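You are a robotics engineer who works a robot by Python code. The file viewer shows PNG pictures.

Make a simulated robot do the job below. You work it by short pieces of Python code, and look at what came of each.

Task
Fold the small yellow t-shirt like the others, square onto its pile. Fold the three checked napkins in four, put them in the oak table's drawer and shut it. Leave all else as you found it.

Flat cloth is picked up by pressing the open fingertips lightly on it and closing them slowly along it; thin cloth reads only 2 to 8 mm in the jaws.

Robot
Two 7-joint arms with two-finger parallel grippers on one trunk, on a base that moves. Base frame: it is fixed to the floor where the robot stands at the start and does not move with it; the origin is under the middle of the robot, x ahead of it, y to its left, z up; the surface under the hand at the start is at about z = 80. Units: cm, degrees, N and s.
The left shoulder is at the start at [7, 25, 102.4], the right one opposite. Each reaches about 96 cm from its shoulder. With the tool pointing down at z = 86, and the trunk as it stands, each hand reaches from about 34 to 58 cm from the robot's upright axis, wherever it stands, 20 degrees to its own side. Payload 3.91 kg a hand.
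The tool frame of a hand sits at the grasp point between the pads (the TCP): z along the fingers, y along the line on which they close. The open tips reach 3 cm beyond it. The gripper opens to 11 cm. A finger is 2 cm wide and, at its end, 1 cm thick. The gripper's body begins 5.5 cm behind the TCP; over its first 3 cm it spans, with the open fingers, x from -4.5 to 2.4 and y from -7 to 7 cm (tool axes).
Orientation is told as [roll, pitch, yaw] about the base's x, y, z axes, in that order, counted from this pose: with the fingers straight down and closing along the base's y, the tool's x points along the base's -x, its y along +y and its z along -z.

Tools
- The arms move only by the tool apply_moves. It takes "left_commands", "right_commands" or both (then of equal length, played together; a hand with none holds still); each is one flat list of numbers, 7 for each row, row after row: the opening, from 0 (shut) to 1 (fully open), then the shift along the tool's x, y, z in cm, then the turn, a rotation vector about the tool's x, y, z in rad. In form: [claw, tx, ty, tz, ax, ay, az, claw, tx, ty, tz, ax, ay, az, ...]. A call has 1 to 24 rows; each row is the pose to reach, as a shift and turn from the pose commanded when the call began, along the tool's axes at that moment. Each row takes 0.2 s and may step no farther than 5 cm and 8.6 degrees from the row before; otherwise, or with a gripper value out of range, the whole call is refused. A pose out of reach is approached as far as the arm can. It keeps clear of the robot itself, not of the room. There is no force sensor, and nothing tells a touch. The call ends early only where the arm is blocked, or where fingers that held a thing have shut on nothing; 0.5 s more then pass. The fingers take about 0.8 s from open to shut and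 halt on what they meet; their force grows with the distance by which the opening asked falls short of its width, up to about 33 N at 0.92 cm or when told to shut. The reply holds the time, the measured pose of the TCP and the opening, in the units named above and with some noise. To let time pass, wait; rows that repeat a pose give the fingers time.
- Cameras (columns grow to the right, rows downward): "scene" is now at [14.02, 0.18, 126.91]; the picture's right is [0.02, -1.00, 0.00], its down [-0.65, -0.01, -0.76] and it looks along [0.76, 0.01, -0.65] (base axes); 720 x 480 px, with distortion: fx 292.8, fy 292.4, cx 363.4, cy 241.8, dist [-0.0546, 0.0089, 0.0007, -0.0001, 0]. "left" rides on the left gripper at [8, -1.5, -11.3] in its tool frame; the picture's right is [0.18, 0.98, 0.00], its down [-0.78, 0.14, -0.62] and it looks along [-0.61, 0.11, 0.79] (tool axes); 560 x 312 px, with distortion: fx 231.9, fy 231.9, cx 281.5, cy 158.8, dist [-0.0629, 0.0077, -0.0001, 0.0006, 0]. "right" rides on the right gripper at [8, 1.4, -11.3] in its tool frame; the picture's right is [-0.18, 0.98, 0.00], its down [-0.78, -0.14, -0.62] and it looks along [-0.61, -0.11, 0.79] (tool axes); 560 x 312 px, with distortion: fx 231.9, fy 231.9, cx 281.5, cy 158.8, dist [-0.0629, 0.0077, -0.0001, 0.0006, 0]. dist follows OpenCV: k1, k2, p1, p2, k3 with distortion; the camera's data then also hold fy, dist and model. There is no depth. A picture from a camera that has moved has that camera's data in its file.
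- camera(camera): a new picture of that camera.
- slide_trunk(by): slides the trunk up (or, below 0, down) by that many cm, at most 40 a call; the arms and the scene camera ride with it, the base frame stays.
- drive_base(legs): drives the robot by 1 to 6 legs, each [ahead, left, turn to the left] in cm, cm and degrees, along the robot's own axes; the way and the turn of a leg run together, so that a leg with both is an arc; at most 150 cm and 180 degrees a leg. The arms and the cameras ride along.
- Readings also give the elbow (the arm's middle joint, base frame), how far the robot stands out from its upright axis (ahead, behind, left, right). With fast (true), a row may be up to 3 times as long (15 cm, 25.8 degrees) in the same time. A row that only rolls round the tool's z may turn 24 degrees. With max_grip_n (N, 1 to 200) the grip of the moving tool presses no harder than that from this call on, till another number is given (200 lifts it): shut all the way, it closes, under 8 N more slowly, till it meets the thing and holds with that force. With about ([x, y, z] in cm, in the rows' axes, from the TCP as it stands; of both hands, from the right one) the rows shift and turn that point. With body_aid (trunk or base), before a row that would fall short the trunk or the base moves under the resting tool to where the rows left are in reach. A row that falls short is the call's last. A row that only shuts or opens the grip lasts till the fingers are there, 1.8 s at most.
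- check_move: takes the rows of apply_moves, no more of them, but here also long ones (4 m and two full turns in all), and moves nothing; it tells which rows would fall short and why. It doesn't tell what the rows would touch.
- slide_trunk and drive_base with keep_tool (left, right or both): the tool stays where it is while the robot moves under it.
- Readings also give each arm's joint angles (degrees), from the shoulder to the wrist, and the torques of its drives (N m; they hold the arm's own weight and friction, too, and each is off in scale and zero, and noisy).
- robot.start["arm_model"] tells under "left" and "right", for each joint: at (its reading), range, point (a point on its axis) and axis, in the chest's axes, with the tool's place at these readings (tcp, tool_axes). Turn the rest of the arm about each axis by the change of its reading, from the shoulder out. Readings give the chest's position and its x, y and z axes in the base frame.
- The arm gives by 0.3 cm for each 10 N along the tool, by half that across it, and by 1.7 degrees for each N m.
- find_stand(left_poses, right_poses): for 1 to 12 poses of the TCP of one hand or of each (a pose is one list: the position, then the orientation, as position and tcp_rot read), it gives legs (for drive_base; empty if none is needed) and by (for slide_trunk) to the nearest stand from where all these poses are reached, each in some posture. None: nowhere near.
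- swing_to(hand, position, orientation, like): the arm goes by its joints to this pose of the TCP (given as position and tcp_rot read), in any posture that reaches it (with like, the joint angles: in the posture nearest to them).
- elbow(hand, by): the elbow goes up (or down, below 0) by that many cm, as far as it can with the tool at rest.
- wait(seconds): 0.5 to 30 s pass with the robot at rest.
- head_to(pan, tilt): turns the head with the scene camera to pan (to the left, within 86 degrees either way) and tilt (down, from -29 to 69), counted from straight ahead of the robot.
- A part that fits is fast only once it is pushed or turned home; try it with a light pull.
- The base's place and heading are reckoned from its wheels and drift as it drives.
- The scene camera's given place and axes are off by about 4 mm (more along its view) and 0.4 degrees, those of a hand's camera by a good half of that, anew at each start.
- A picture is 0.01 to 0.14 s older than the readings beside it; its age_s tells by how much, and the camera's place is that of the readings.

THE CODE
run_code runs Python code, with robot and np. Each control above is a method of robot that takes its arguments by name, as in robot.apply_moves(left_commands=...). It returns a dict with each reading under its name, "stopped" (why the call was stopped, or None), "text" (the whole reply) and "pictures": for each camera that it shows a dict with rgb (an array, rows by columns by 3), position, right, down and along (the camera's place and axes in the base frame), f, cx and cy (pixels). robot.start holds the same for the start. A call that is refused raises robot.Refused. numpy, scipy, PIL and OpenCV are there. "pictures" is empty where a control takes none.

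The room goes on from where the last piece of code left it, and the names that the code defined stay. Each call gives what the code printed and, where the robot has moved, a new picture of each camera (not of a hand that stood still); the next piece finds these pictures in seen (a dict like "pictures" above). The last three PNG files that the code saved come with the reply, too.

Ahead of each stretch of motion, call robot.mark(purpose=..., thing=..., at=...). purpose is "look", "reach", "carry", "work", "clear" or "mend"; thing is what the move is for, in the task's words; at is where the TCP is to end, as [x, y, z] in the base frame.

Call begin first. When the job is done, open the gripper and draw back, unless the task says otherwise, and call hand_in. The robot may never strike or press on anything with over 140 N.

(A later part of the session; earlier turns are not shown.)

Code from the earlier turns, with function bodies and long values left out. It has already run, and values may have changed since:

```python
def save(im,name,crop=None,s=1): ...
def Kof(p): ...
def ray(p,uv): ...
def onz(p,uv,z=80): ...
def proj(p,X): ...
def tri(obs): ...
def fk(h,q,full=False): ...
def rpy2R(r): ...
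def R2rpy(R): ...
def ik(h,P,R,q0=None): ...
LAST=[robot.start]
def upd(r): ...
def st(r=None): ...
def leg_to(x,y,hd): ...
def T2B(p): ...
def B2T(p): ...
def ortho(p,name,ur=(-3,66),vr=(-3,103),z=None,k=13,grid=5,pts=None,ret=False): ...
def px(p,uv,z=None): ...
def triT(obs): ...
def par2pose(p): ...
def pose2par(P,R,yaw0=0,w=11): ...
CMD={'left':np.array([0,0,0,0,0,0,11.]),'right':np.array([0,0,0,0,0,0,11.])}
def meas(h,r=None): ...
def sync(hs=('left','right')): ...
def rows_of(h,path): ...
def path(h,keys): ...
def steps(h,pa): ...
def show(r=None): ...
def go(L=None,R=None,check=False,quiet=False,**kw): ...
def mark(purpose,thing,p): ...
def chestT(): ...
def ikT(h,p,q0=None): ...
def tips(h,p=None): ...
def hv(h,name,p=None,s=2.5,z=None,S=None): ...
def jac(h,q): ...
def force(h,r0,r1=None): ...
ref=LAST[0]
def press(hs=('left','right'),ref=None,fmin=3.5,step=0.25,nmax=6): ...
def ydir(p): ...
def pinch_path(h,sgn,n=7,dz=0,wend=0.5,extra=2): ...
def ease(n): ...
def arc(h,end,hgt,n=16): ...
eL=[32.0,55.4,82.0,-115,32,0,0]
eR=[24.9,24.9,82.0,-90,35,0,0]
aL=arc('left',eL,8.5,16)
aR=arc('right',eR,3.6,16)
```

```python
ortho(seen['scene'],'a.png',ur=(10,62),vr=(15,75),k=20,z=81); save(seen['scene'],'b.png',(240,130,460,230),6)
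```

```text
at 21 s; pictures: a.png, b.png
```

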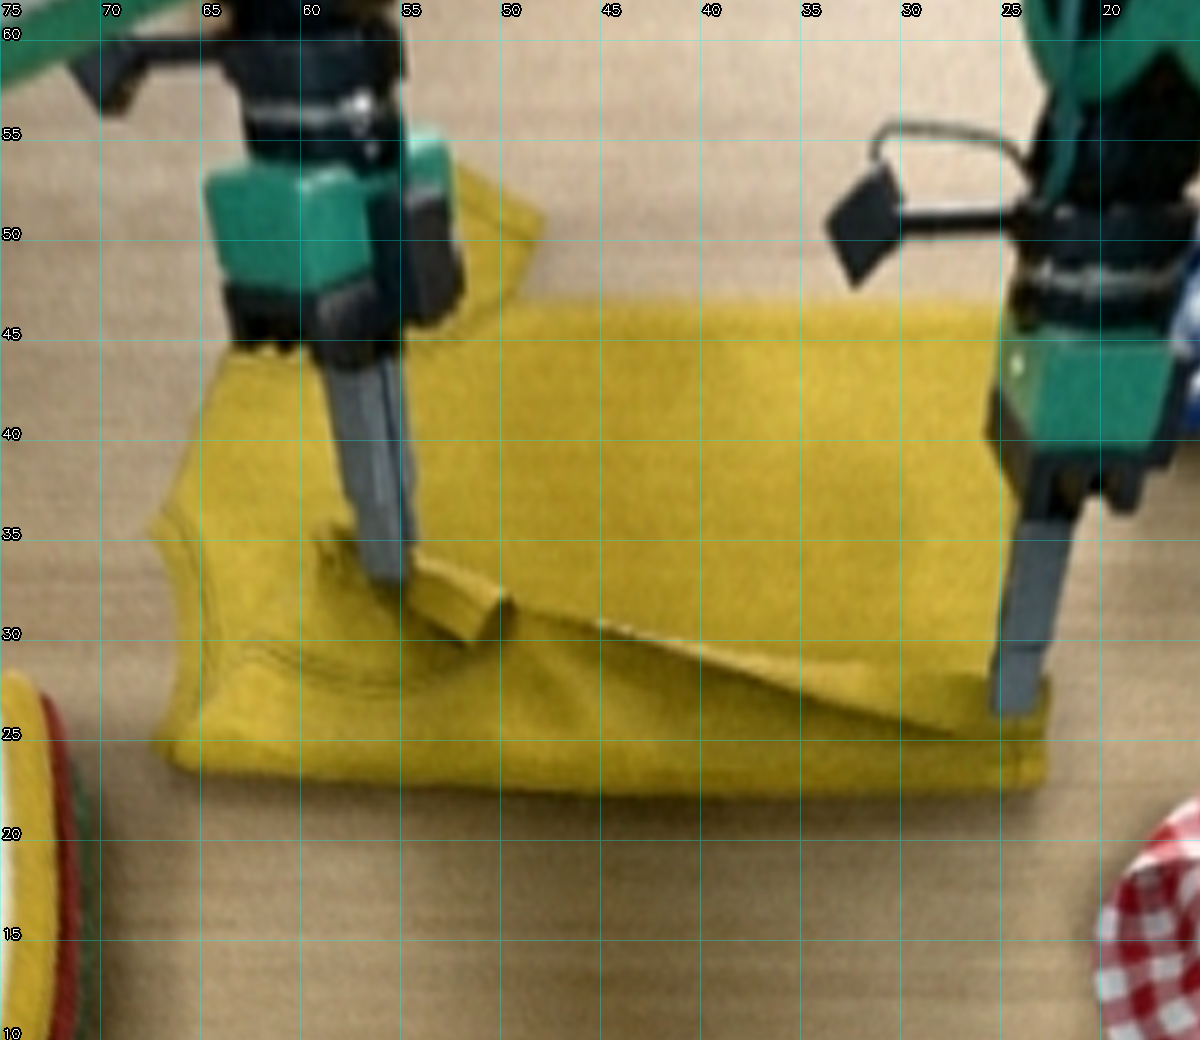

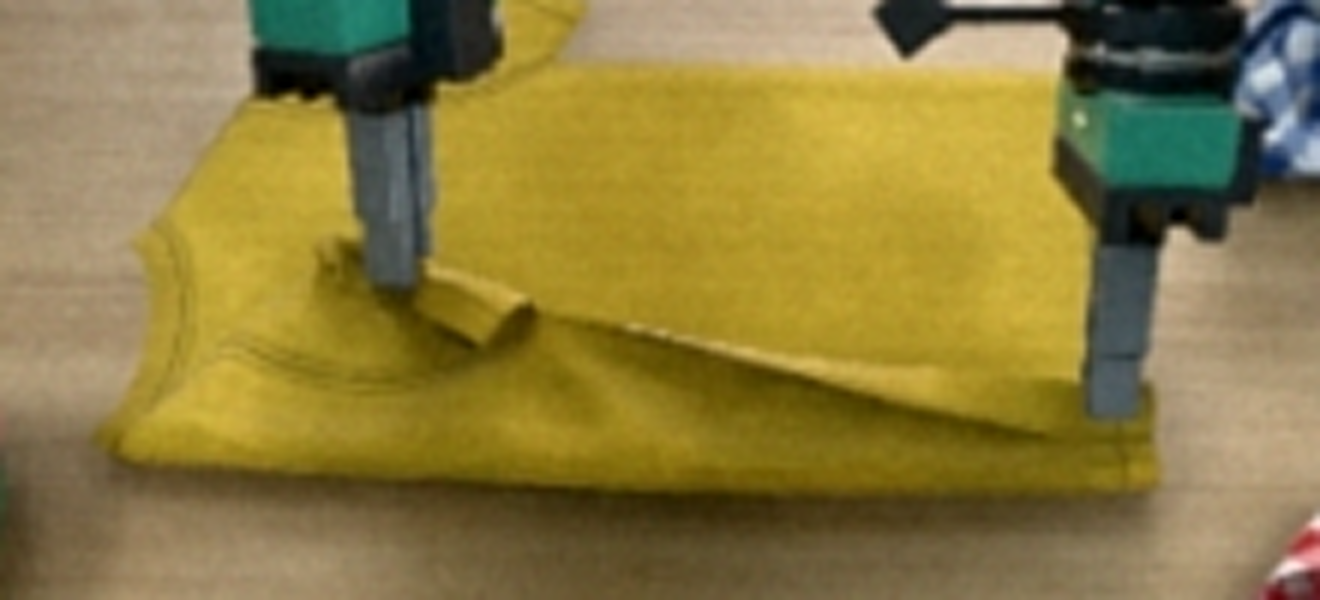

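```python
mark('work','small yellow t-shirt',[30,55.2,81.6,-115,36,0,0])
go([(4,[29.8,55.2,81.7,-115,36,0,0])],[(4,[23.9,25.0,81.6,-90,38,0,0])],quiet=True)
mark('clear','small yellow t-shirt',[38,54,89,-115,15,0,3.8])
kL=[(3,[30.2,55.0,82.5,-115,36,0,3.0]),(6,[34,54.5,84,-115,30,0,3.6]),(10,[39,54,89,-115,10,0,3.8])]
kR=[(3,[24.2,25,82.4,-90,38,0,3.0]),(6,[28,25,83.8,-90,32,0,3.6]),(10,[35,25,89,-90,10,0,3.8])]
go(kL,kR,check=True)
r=go(kL,kR)
ortho(r['pictures']['scene'],'a.png',ur=(10,62),vr=(15,75),k=20,z=81)
```

```text
{'left': array([2.2, 6.7]), 'right': array([2.7, 7.4])} every row is in reach
stopped: None t 25.6
l meas [  38.91   53.83   88.96 -115.14    9.74    0.08    3.58] cmd [  39.    54.    89.  -115.    10.     0.     3.8] 
   q [86.2, 20.4, -98.3, 64.7, 96.8, -87.3, -71.3] tq [30.18, -1.01, 10.34, -0.37, -0.03, 0.21, 0.0]
r meas [ 34.88  24.74  88.94 -90.04  10.1    0.19   3.62] cmd [ 35.   25.   89.  -90.   10.    0.    3.8] 
   q [86.9, 27.8, -100.3, 76.3, -81.9, 83.8, -42.5] tq [36.35, 1.95, 10.26, 1.42, 0.06, -0.04, 0.3]
Traceback (most recent call last):
  File "code18", line 9, in <module>
    ortho(r['pictures']['scene'],'a.png',ur=(10,62),vr=(15,75),k=20,z=81)
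          ~~~~~~~~~~~~~^^^^^^^^^
KeyError: 'scene'
at 26 s; pictures: scene, right, left
```

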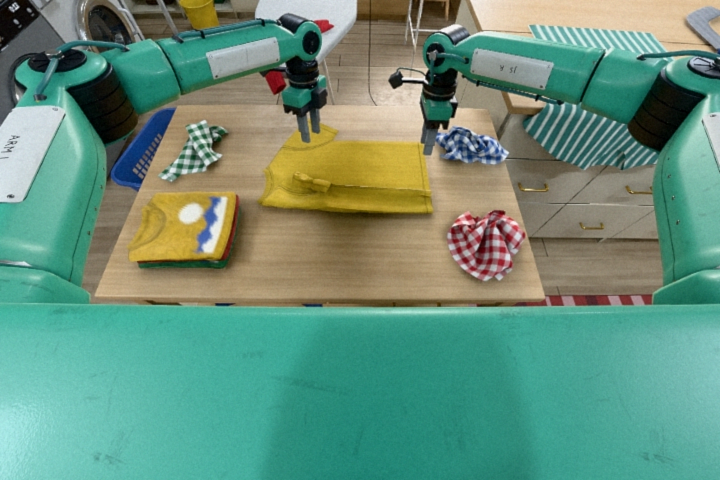

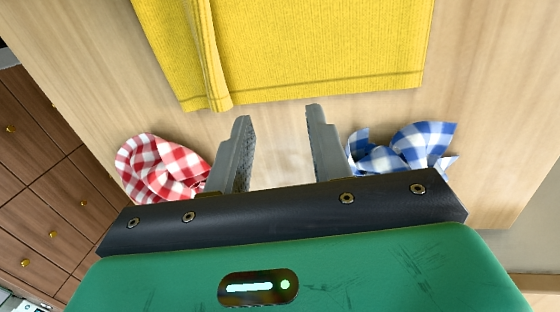

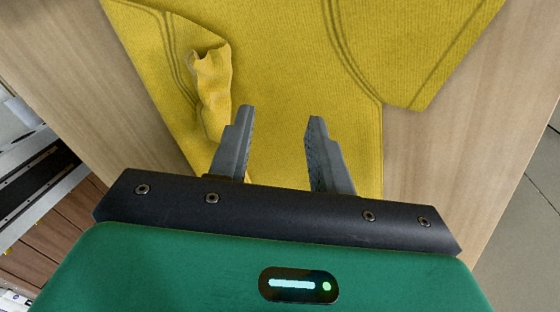

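```python
S5=dict(seen)
ortho(seen['scene'],'a.png',ur=(10,62),vr=(15,75),k=20,z=80.8); save(seen['left'],'b.png',(90,0,330,200),5); save(seen['right'],'c.png',(120,0,330,140),6)
```

```text
at 26 s; pictures: a.png, b.png, c.png
```

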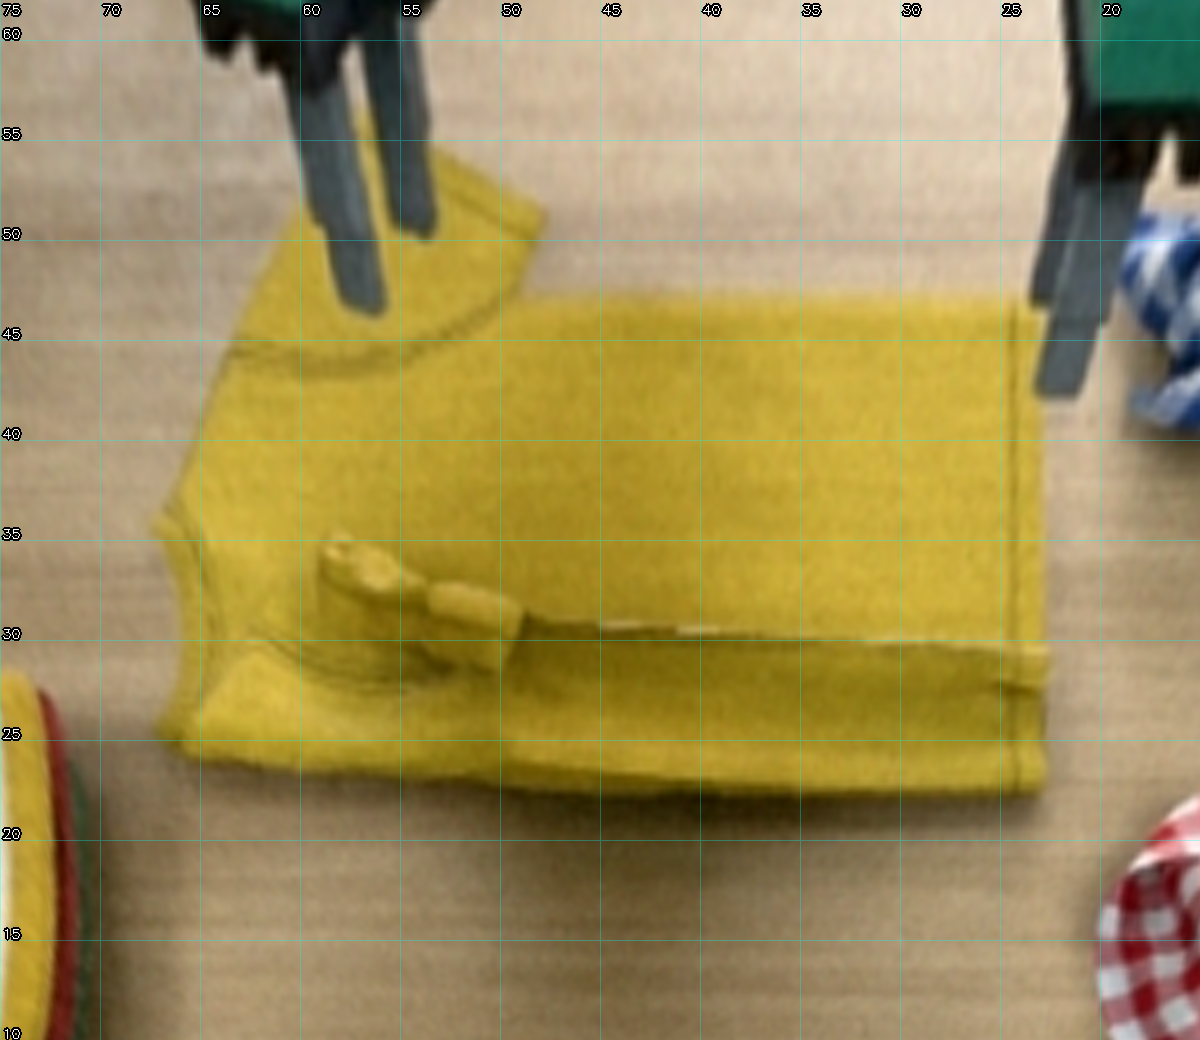

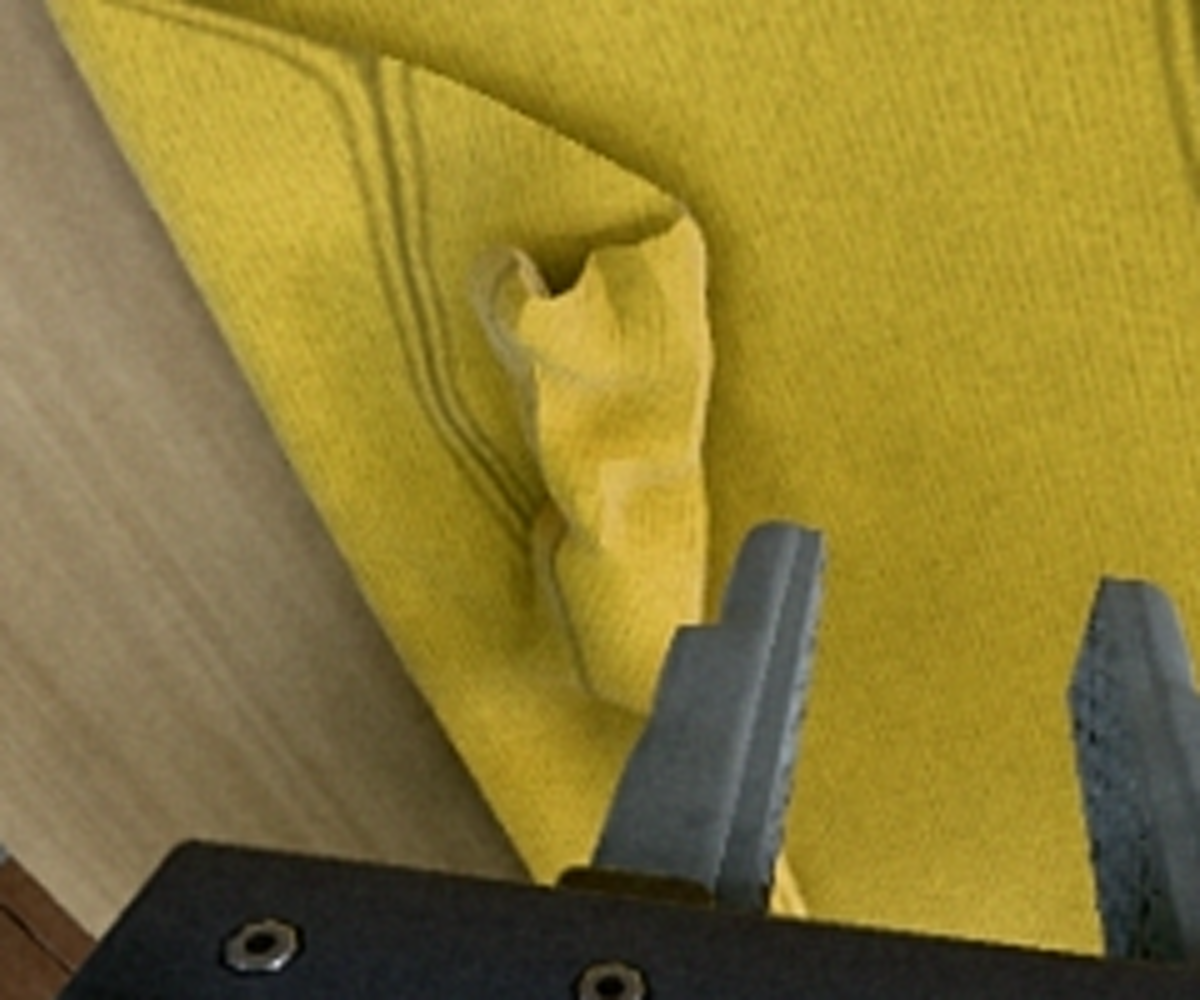

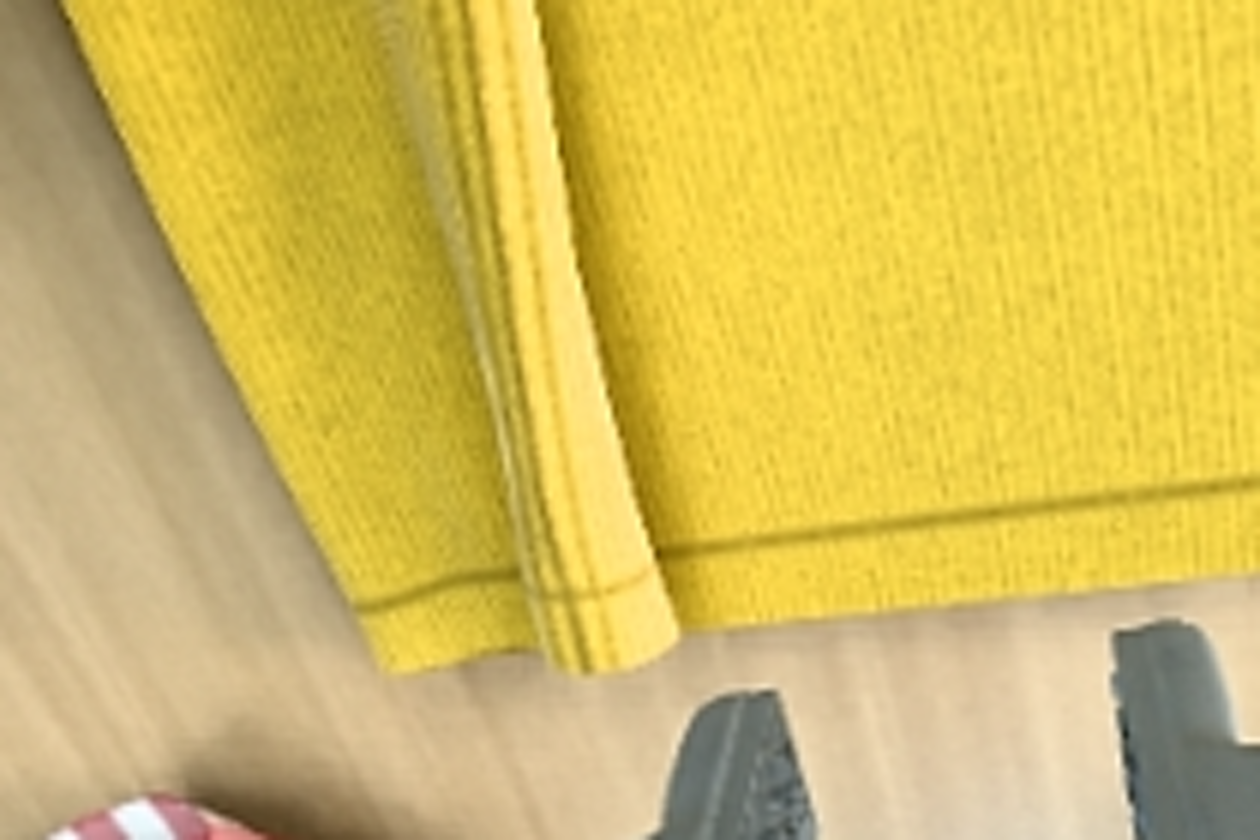

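```python
ortho(S5['left'],'a.png',ur=(15,60),vr=(38,72),k=22,z=80.7); ortho(S5['right'],'b.png',ur=(15,52),vr=(15,45),k=22,z=80.7)
save(S5['scene'],'c.png',(255,150,375,220),11)
```

```text
at 26 s; pictures: a.png, b.png, c.png
```

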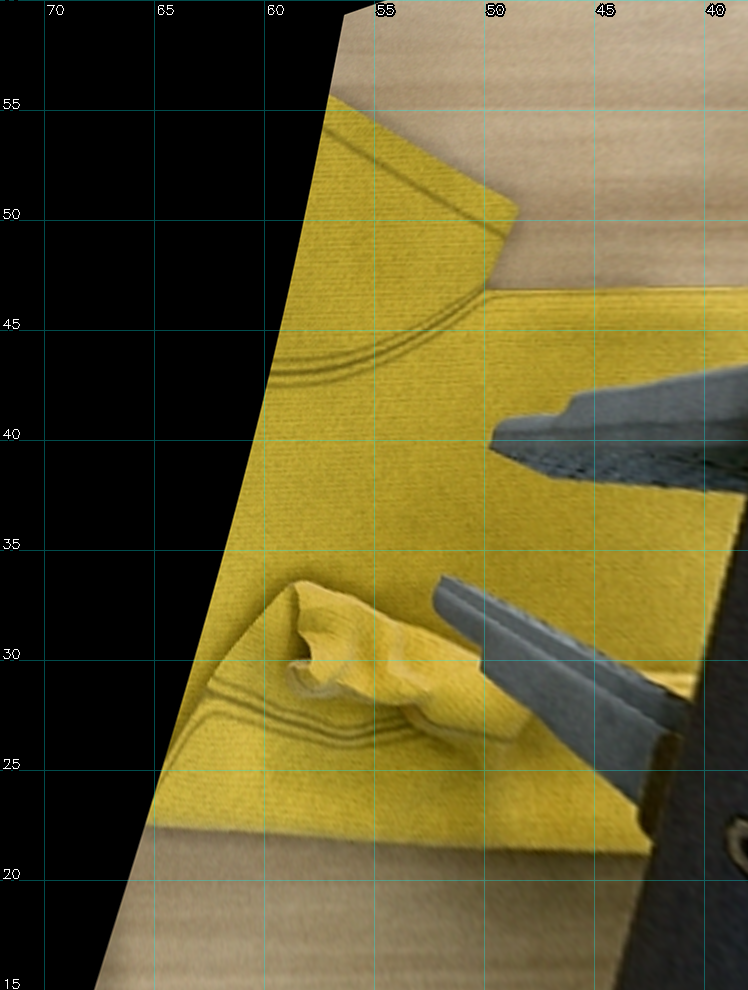

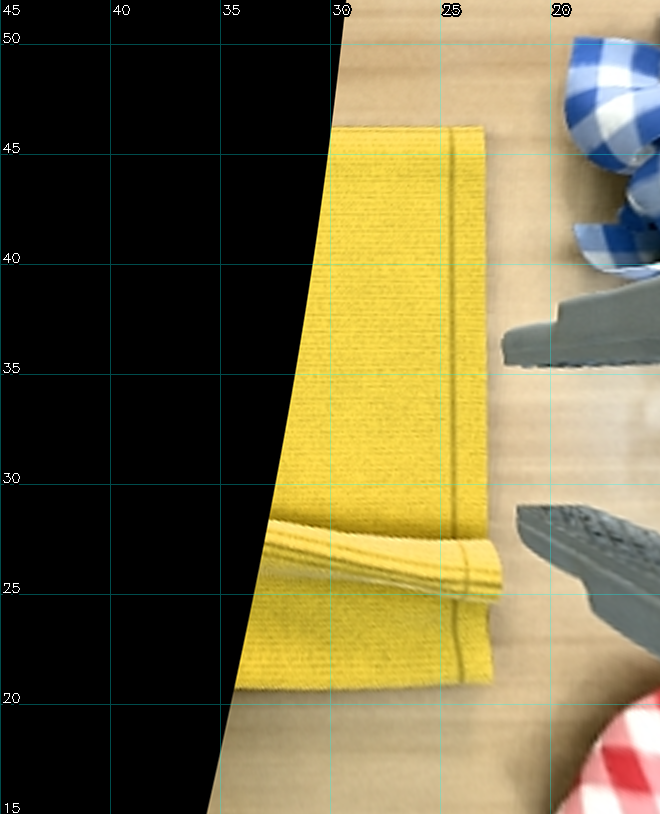

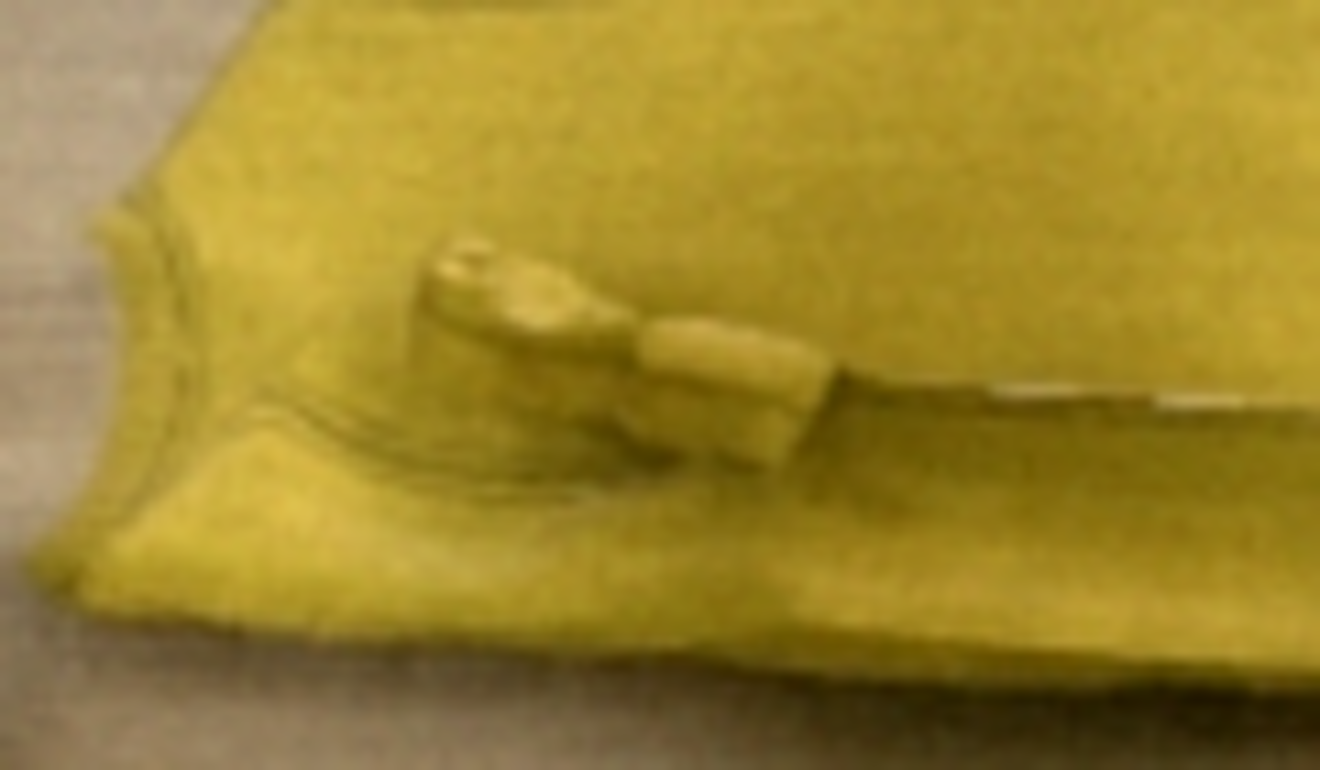

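```python
kL=[(4,[30,55,88,-75,0,0,4]),(7,[26,55.3,84.5,-38,0,0,4]),(9,[26.1,55.2,81.5,-35,0,0,4]),(11,[28,54.8,81.2,-35,0,0,4]),(17,[38.5,51.5,81.0,-35,0,0,4]),(21,[44,52,87,-65,-4,-5,3.4])]
kR=[(4,[28,29,88,-45,0,0,8]),(7,[24,31,84.5,-3,0,0,11]),(9,[24,31,81.2,0,0,0,11]),(11,[25.3,31,80.9,0,0,0,11]),(17,[32.5,31,80.8,0,0,0,11]),(21,[38,28,87,-30,0,0,6])]
go(kL,kR,check=True)
mark('work','small yellow t-shirt',[38.5,51.5,81,-35,0,0,4])
r=go(kL,kR)
def snap(c='scene'):
    return robot.camera(camera=c)['pictures'][c]
s=snap(); ortho(s,'a.png',ur=(10,62),vr=(15,75),k=20,z=80.8)
```

```text
{'left': array([ 3.2, 14.8]), 'right': array([ 3. , 16.9])} every row is in reach
stopped: None t 30.6
l meas [ 43.94  51.81  86.94 -65.17  -4.04  -5.07   3.39] cmd [ 44.   52.   87.  -65.   -4.   -5.    3.4] 
   q [85.9, 15.6, -101.3, 61.9, 84.8, -78.7, -17.2] tq [31.07, -1.21, 9.4, -0.55, -0.27, 0.27, 0.05]
r meas [ 37.85  27.7   86.88 -30.12  -0.09   0.05   5.98] cmd [ 38.  28.  87. -30.   0.   0.   6.] 
   q [86.6, 25.0, -102.4, 76.6, -89.5, 74.7, -97.9] tq [35.83, 0.31, 11.31, 0.37, -0.07, -0.13, 0.23]
at 31 s; pictures: scene, right, left, a.png
```

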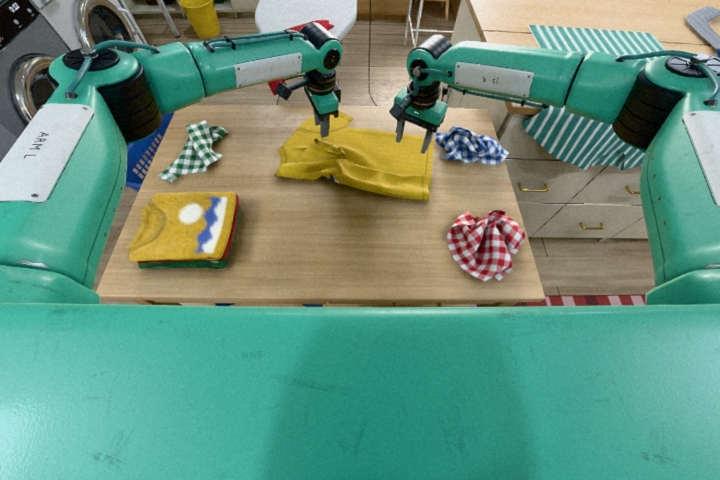

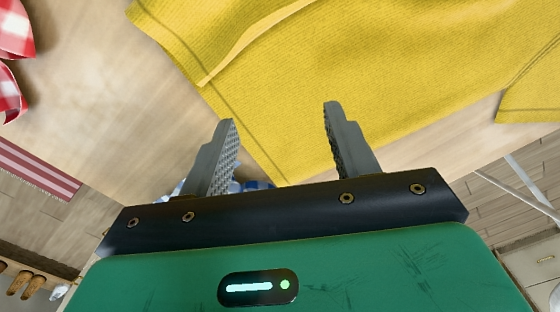

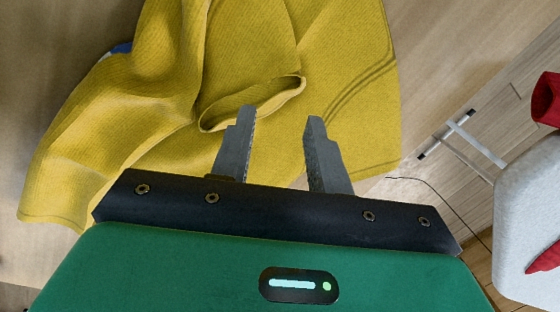

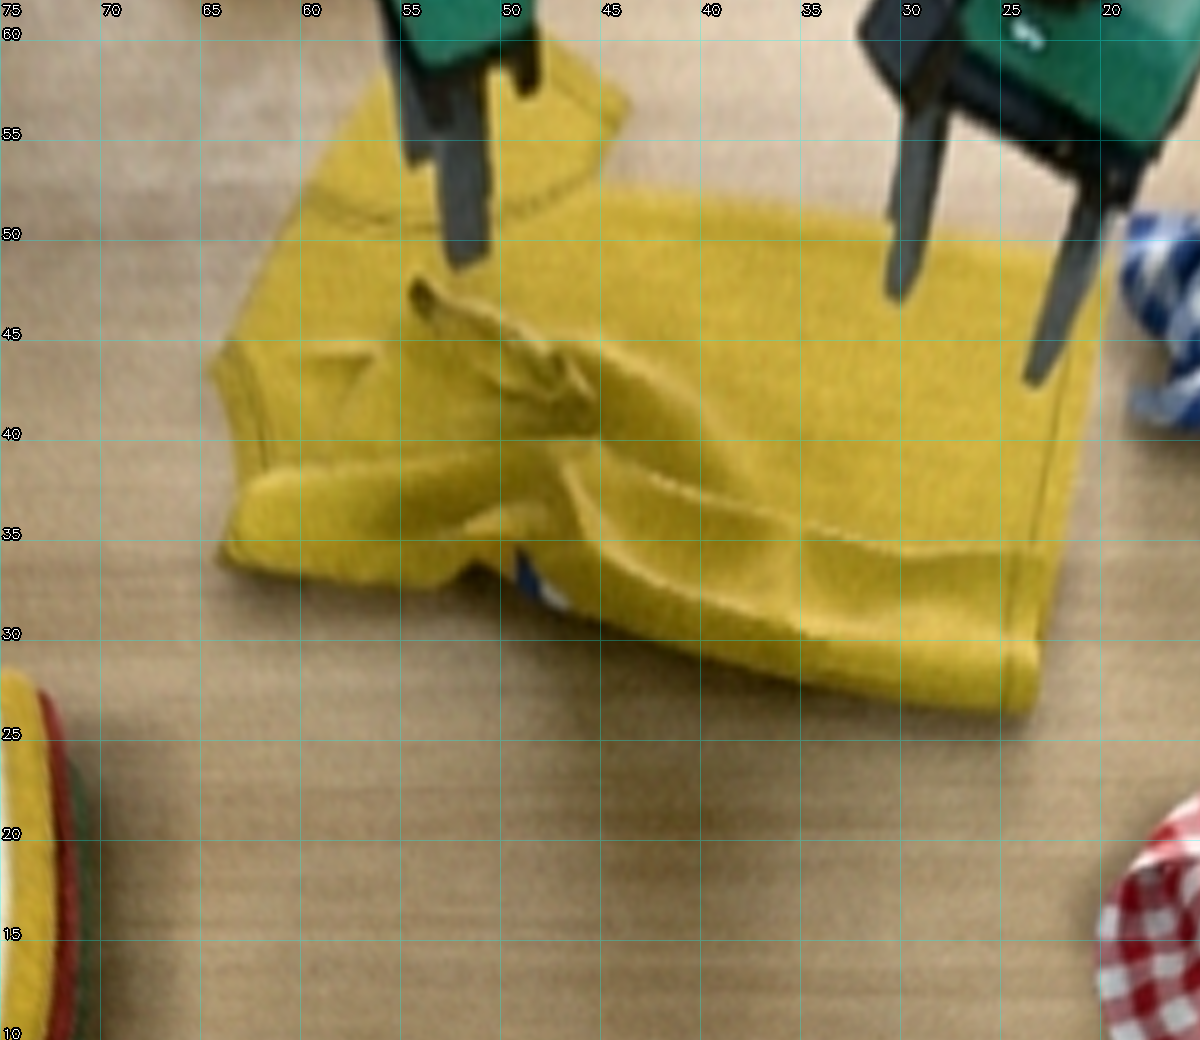

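```python
S6=dict(seen)
ortho(S6['left'],'a.png',ur=(20,64),vr=(15,70),k=20,z=81); ortho(S6['right'],'b.png',ur=(20,64),vr=(15,70),k=20,z=81)
save(S6['left'],'c.png',(0,0,420,240),3)
```

```text
at 31 s; pictures: a.png, b.png, c.png
```

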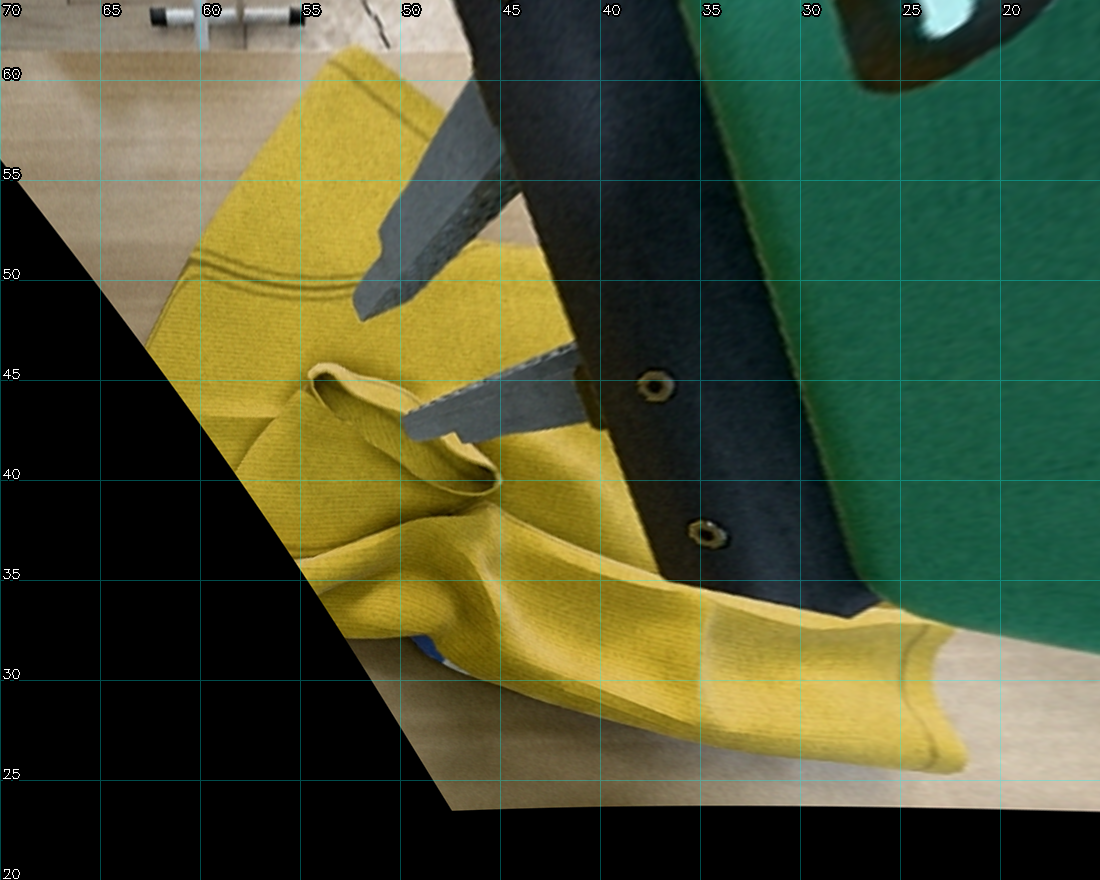

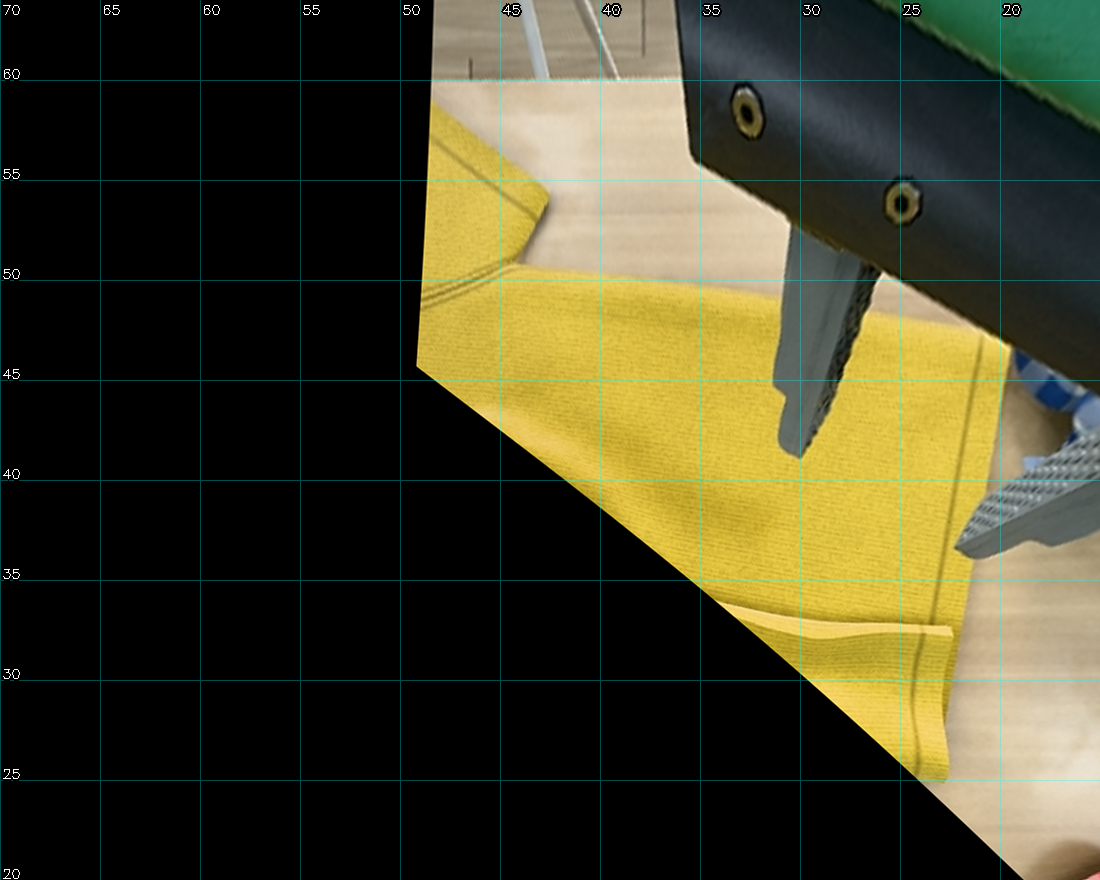

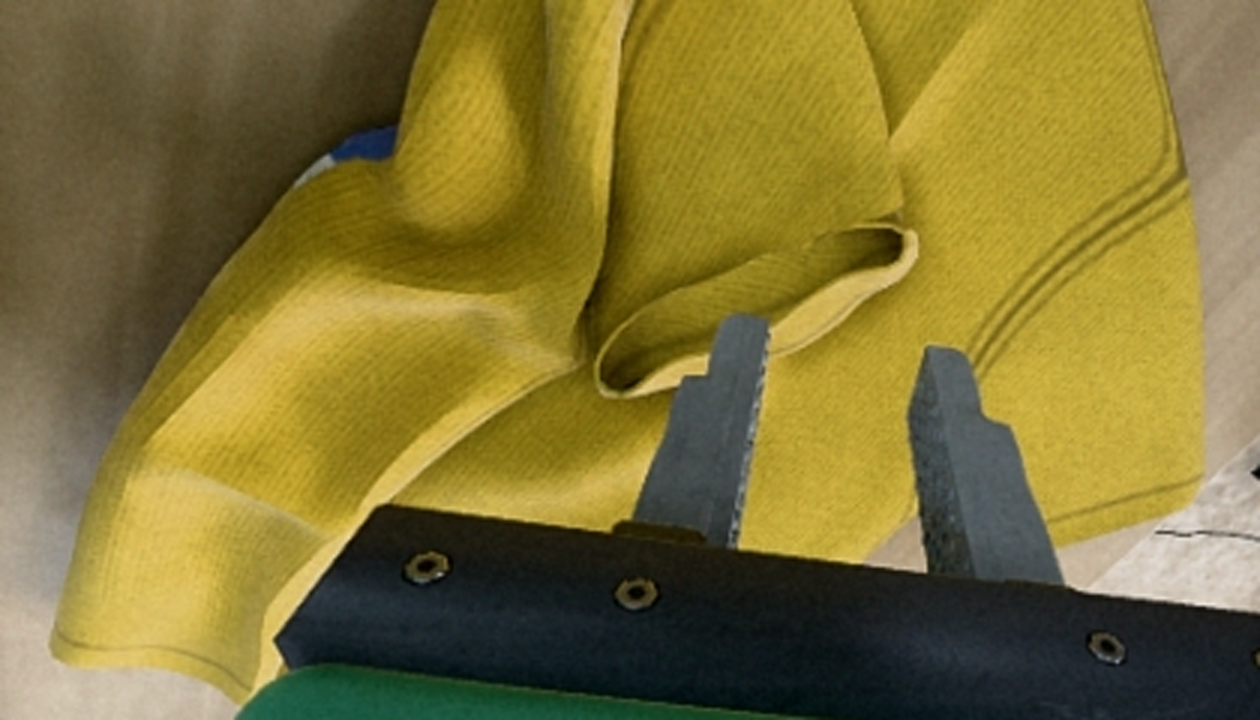

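```python
def triO(obs):
    """obs: (picture,(u,v),z of that top view)"""
    return triT([(p,proj(p,T2B([a[0],a[1],z]))[0]) for p,a,z in obs])
print(triO([(S6['left'],(45.3,54.2),81),(S6['scene'],(47.8,54.2),80.8)]))
print(triO([(S6['left'],(39.9,45.2),81),(S6['scene'],(41.5,45.5),80.8)]))
print(triO([(S6['left'],(32.6,22.5),81),(S6['right'],(32.5,22.5),81),(S6['scene'],(34.3,23.2),80.8)]))
pL=[44.1,51.8,84.6,-123,0,0,4.2]; pR=[32.7,25.3,83.6,-90,0,0,3.6]
mark('mend','small yellow t-shirt',pL)
r=go([(7,pL)],[(7,pR)])
S7={c:snap(c) for c in ('scene','left','right')}
hv('left','a.png',z=82,S=S7);hv('right','b.png',z=81.2,S=S7)
```

```text
(array([44.78, 54.08, 83.27]), array([0.5, 0.5]))
(array([39.96, 45.59, 82.11]), array([0.27, 0.27]))
(array([32.76, 23.49, 82.07]), array([0.42, 0.5 , 0.37]))
stopped: None t 33.1
l meas [  44.01   51.65   84.57 -122.82    0.19    0.11    4.  ] cmd [  44.1   51.8   84.6 -123.     0.     0.     4.2] 
   q [82.8, 15.1, -99.3, 56.4, 89.5, -77.5, -80.8] tq [32.09, -1.1, 8.28, 0.31, -0.13, 0.36, 0.11]
r meas [ 32.67  25.11  83.54 -90.22  -0.2    0.1    3.68] cmd [ 32.7  25.3  83.6 -90.    0.    0.    3.6] 
   q [84.5, 31.5, -104.6, 87.8, -94.1, 71.3, -32.1] tq [35.03, 1.0, 10.75, 1.26, 0.04, -0.03, 0.15]
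at 33 s; pictures: scene, right, left, a.png, b.png
```

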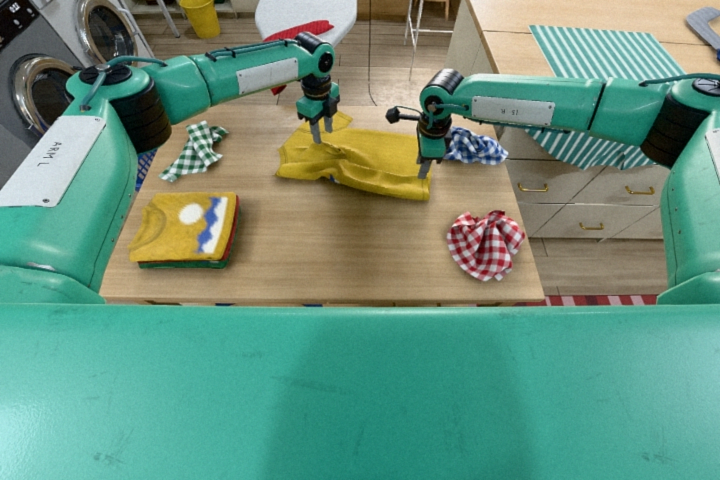

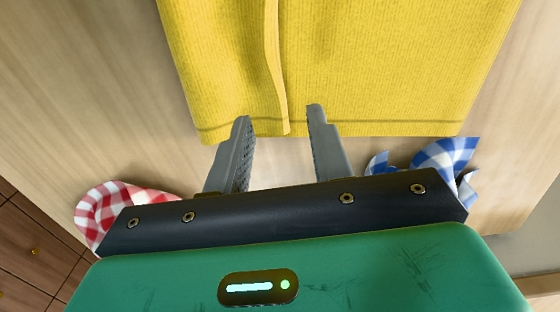

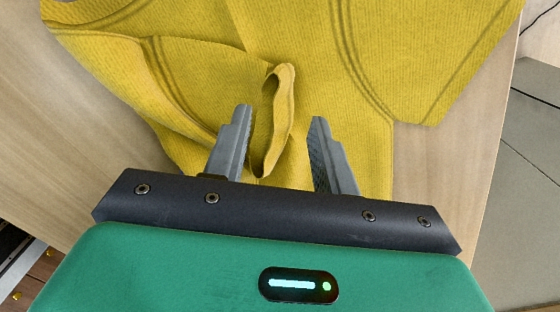

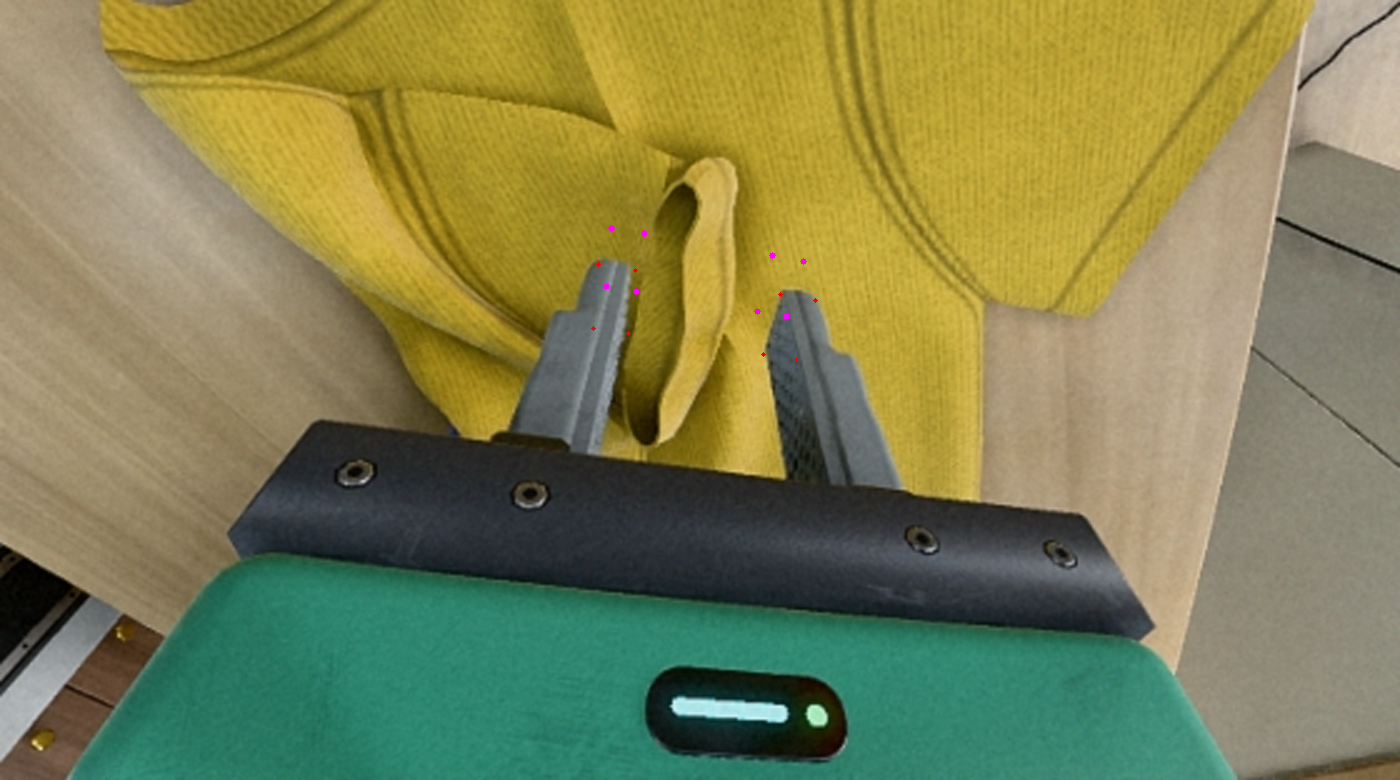

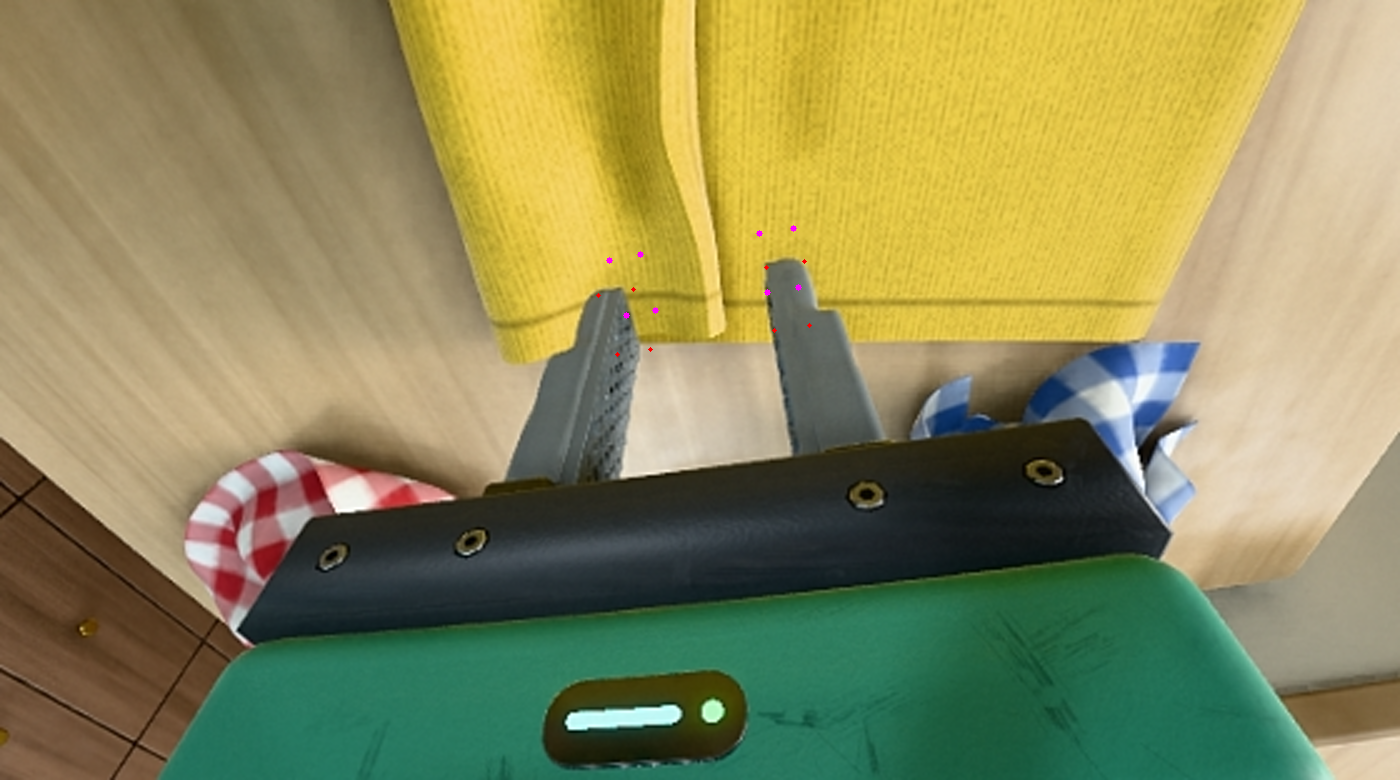

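```python
pL=[43.5,52.1,81.5,-123,0,0,4.2]; pR=[32.5,25.1,80.85,-90,0,0,3.6]
mark('mend','small yellow t-shirt',pL)
def W(p,w): p=np.array(p,float); p[6]=w; return p
def D(p,du=0,dv=0,dz=0,w=None,yaw=None,lu=None,lv=None):
    p=np.array(p,float); p[:3]+=[du,dv,dz]
    for i,x in ((6,w),(3,yaw),(4,lu),(5,lv)):
        if x is not None: p[i]=x
    return p
r=go([(2,D(pL,dz=1.7)),(4,pL),(5,pL),(10,D(pL,0.3,-0.2,w=0)),(11,D(pL,0.3,-0.2,w=0))],[(4,pR),(5,pR),(10,W(pR,0)),(11,W(pR,0))])
```

```text
stopped: None t 41.3
l meas [  43.67   51.78   81.47 -122.82    0.     -0.      0.54] cmd [  43.8   51.9   81.5 -123.     0.     0.     0. ] 
   q [80.1, 14.8, -99.4, 55.4, 87.7, -75.4, -81.0] tq [31.77, -1.48, 8.2, 0.16, -0.26, 0.34, 0.08]
r meas [ 32.45  24.86  80.76 -90.22   0.     0.2    0.22] cmd [ 32.5   25.1   80.85 -90.     0.     0.     0.  ] 
   q [82.2, 30.9, -105.4, 86.4, -95.6, 69.4, -32.4] tq [34.58, 1.62, 10.74, 1.42, -0.04, -0.09, 0.28]
at 41 s; pictures: scene, right, left
```

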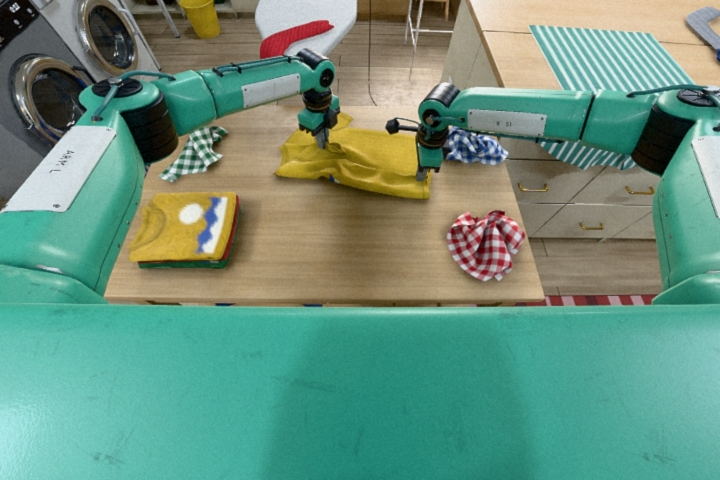

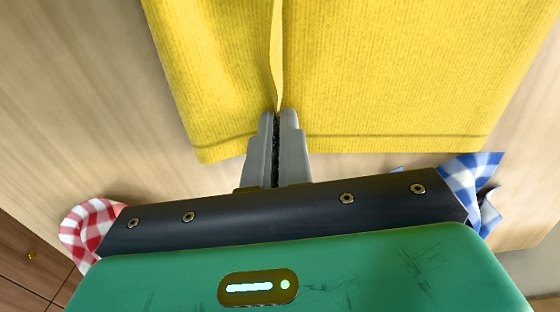

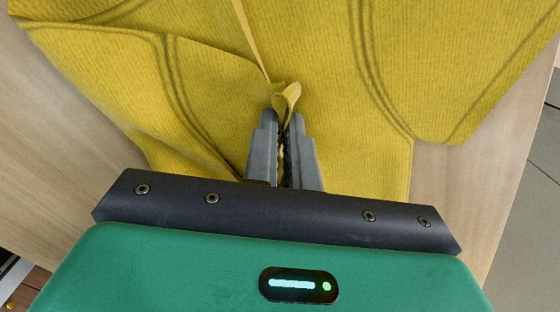

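```python
save(seen['left'],'a.png',(180,0,380,190),6); save(seen['scene'],'b.png',(265,110,385,200),10)
```

```text
at 41 s; pictures: a.png, b.png
```

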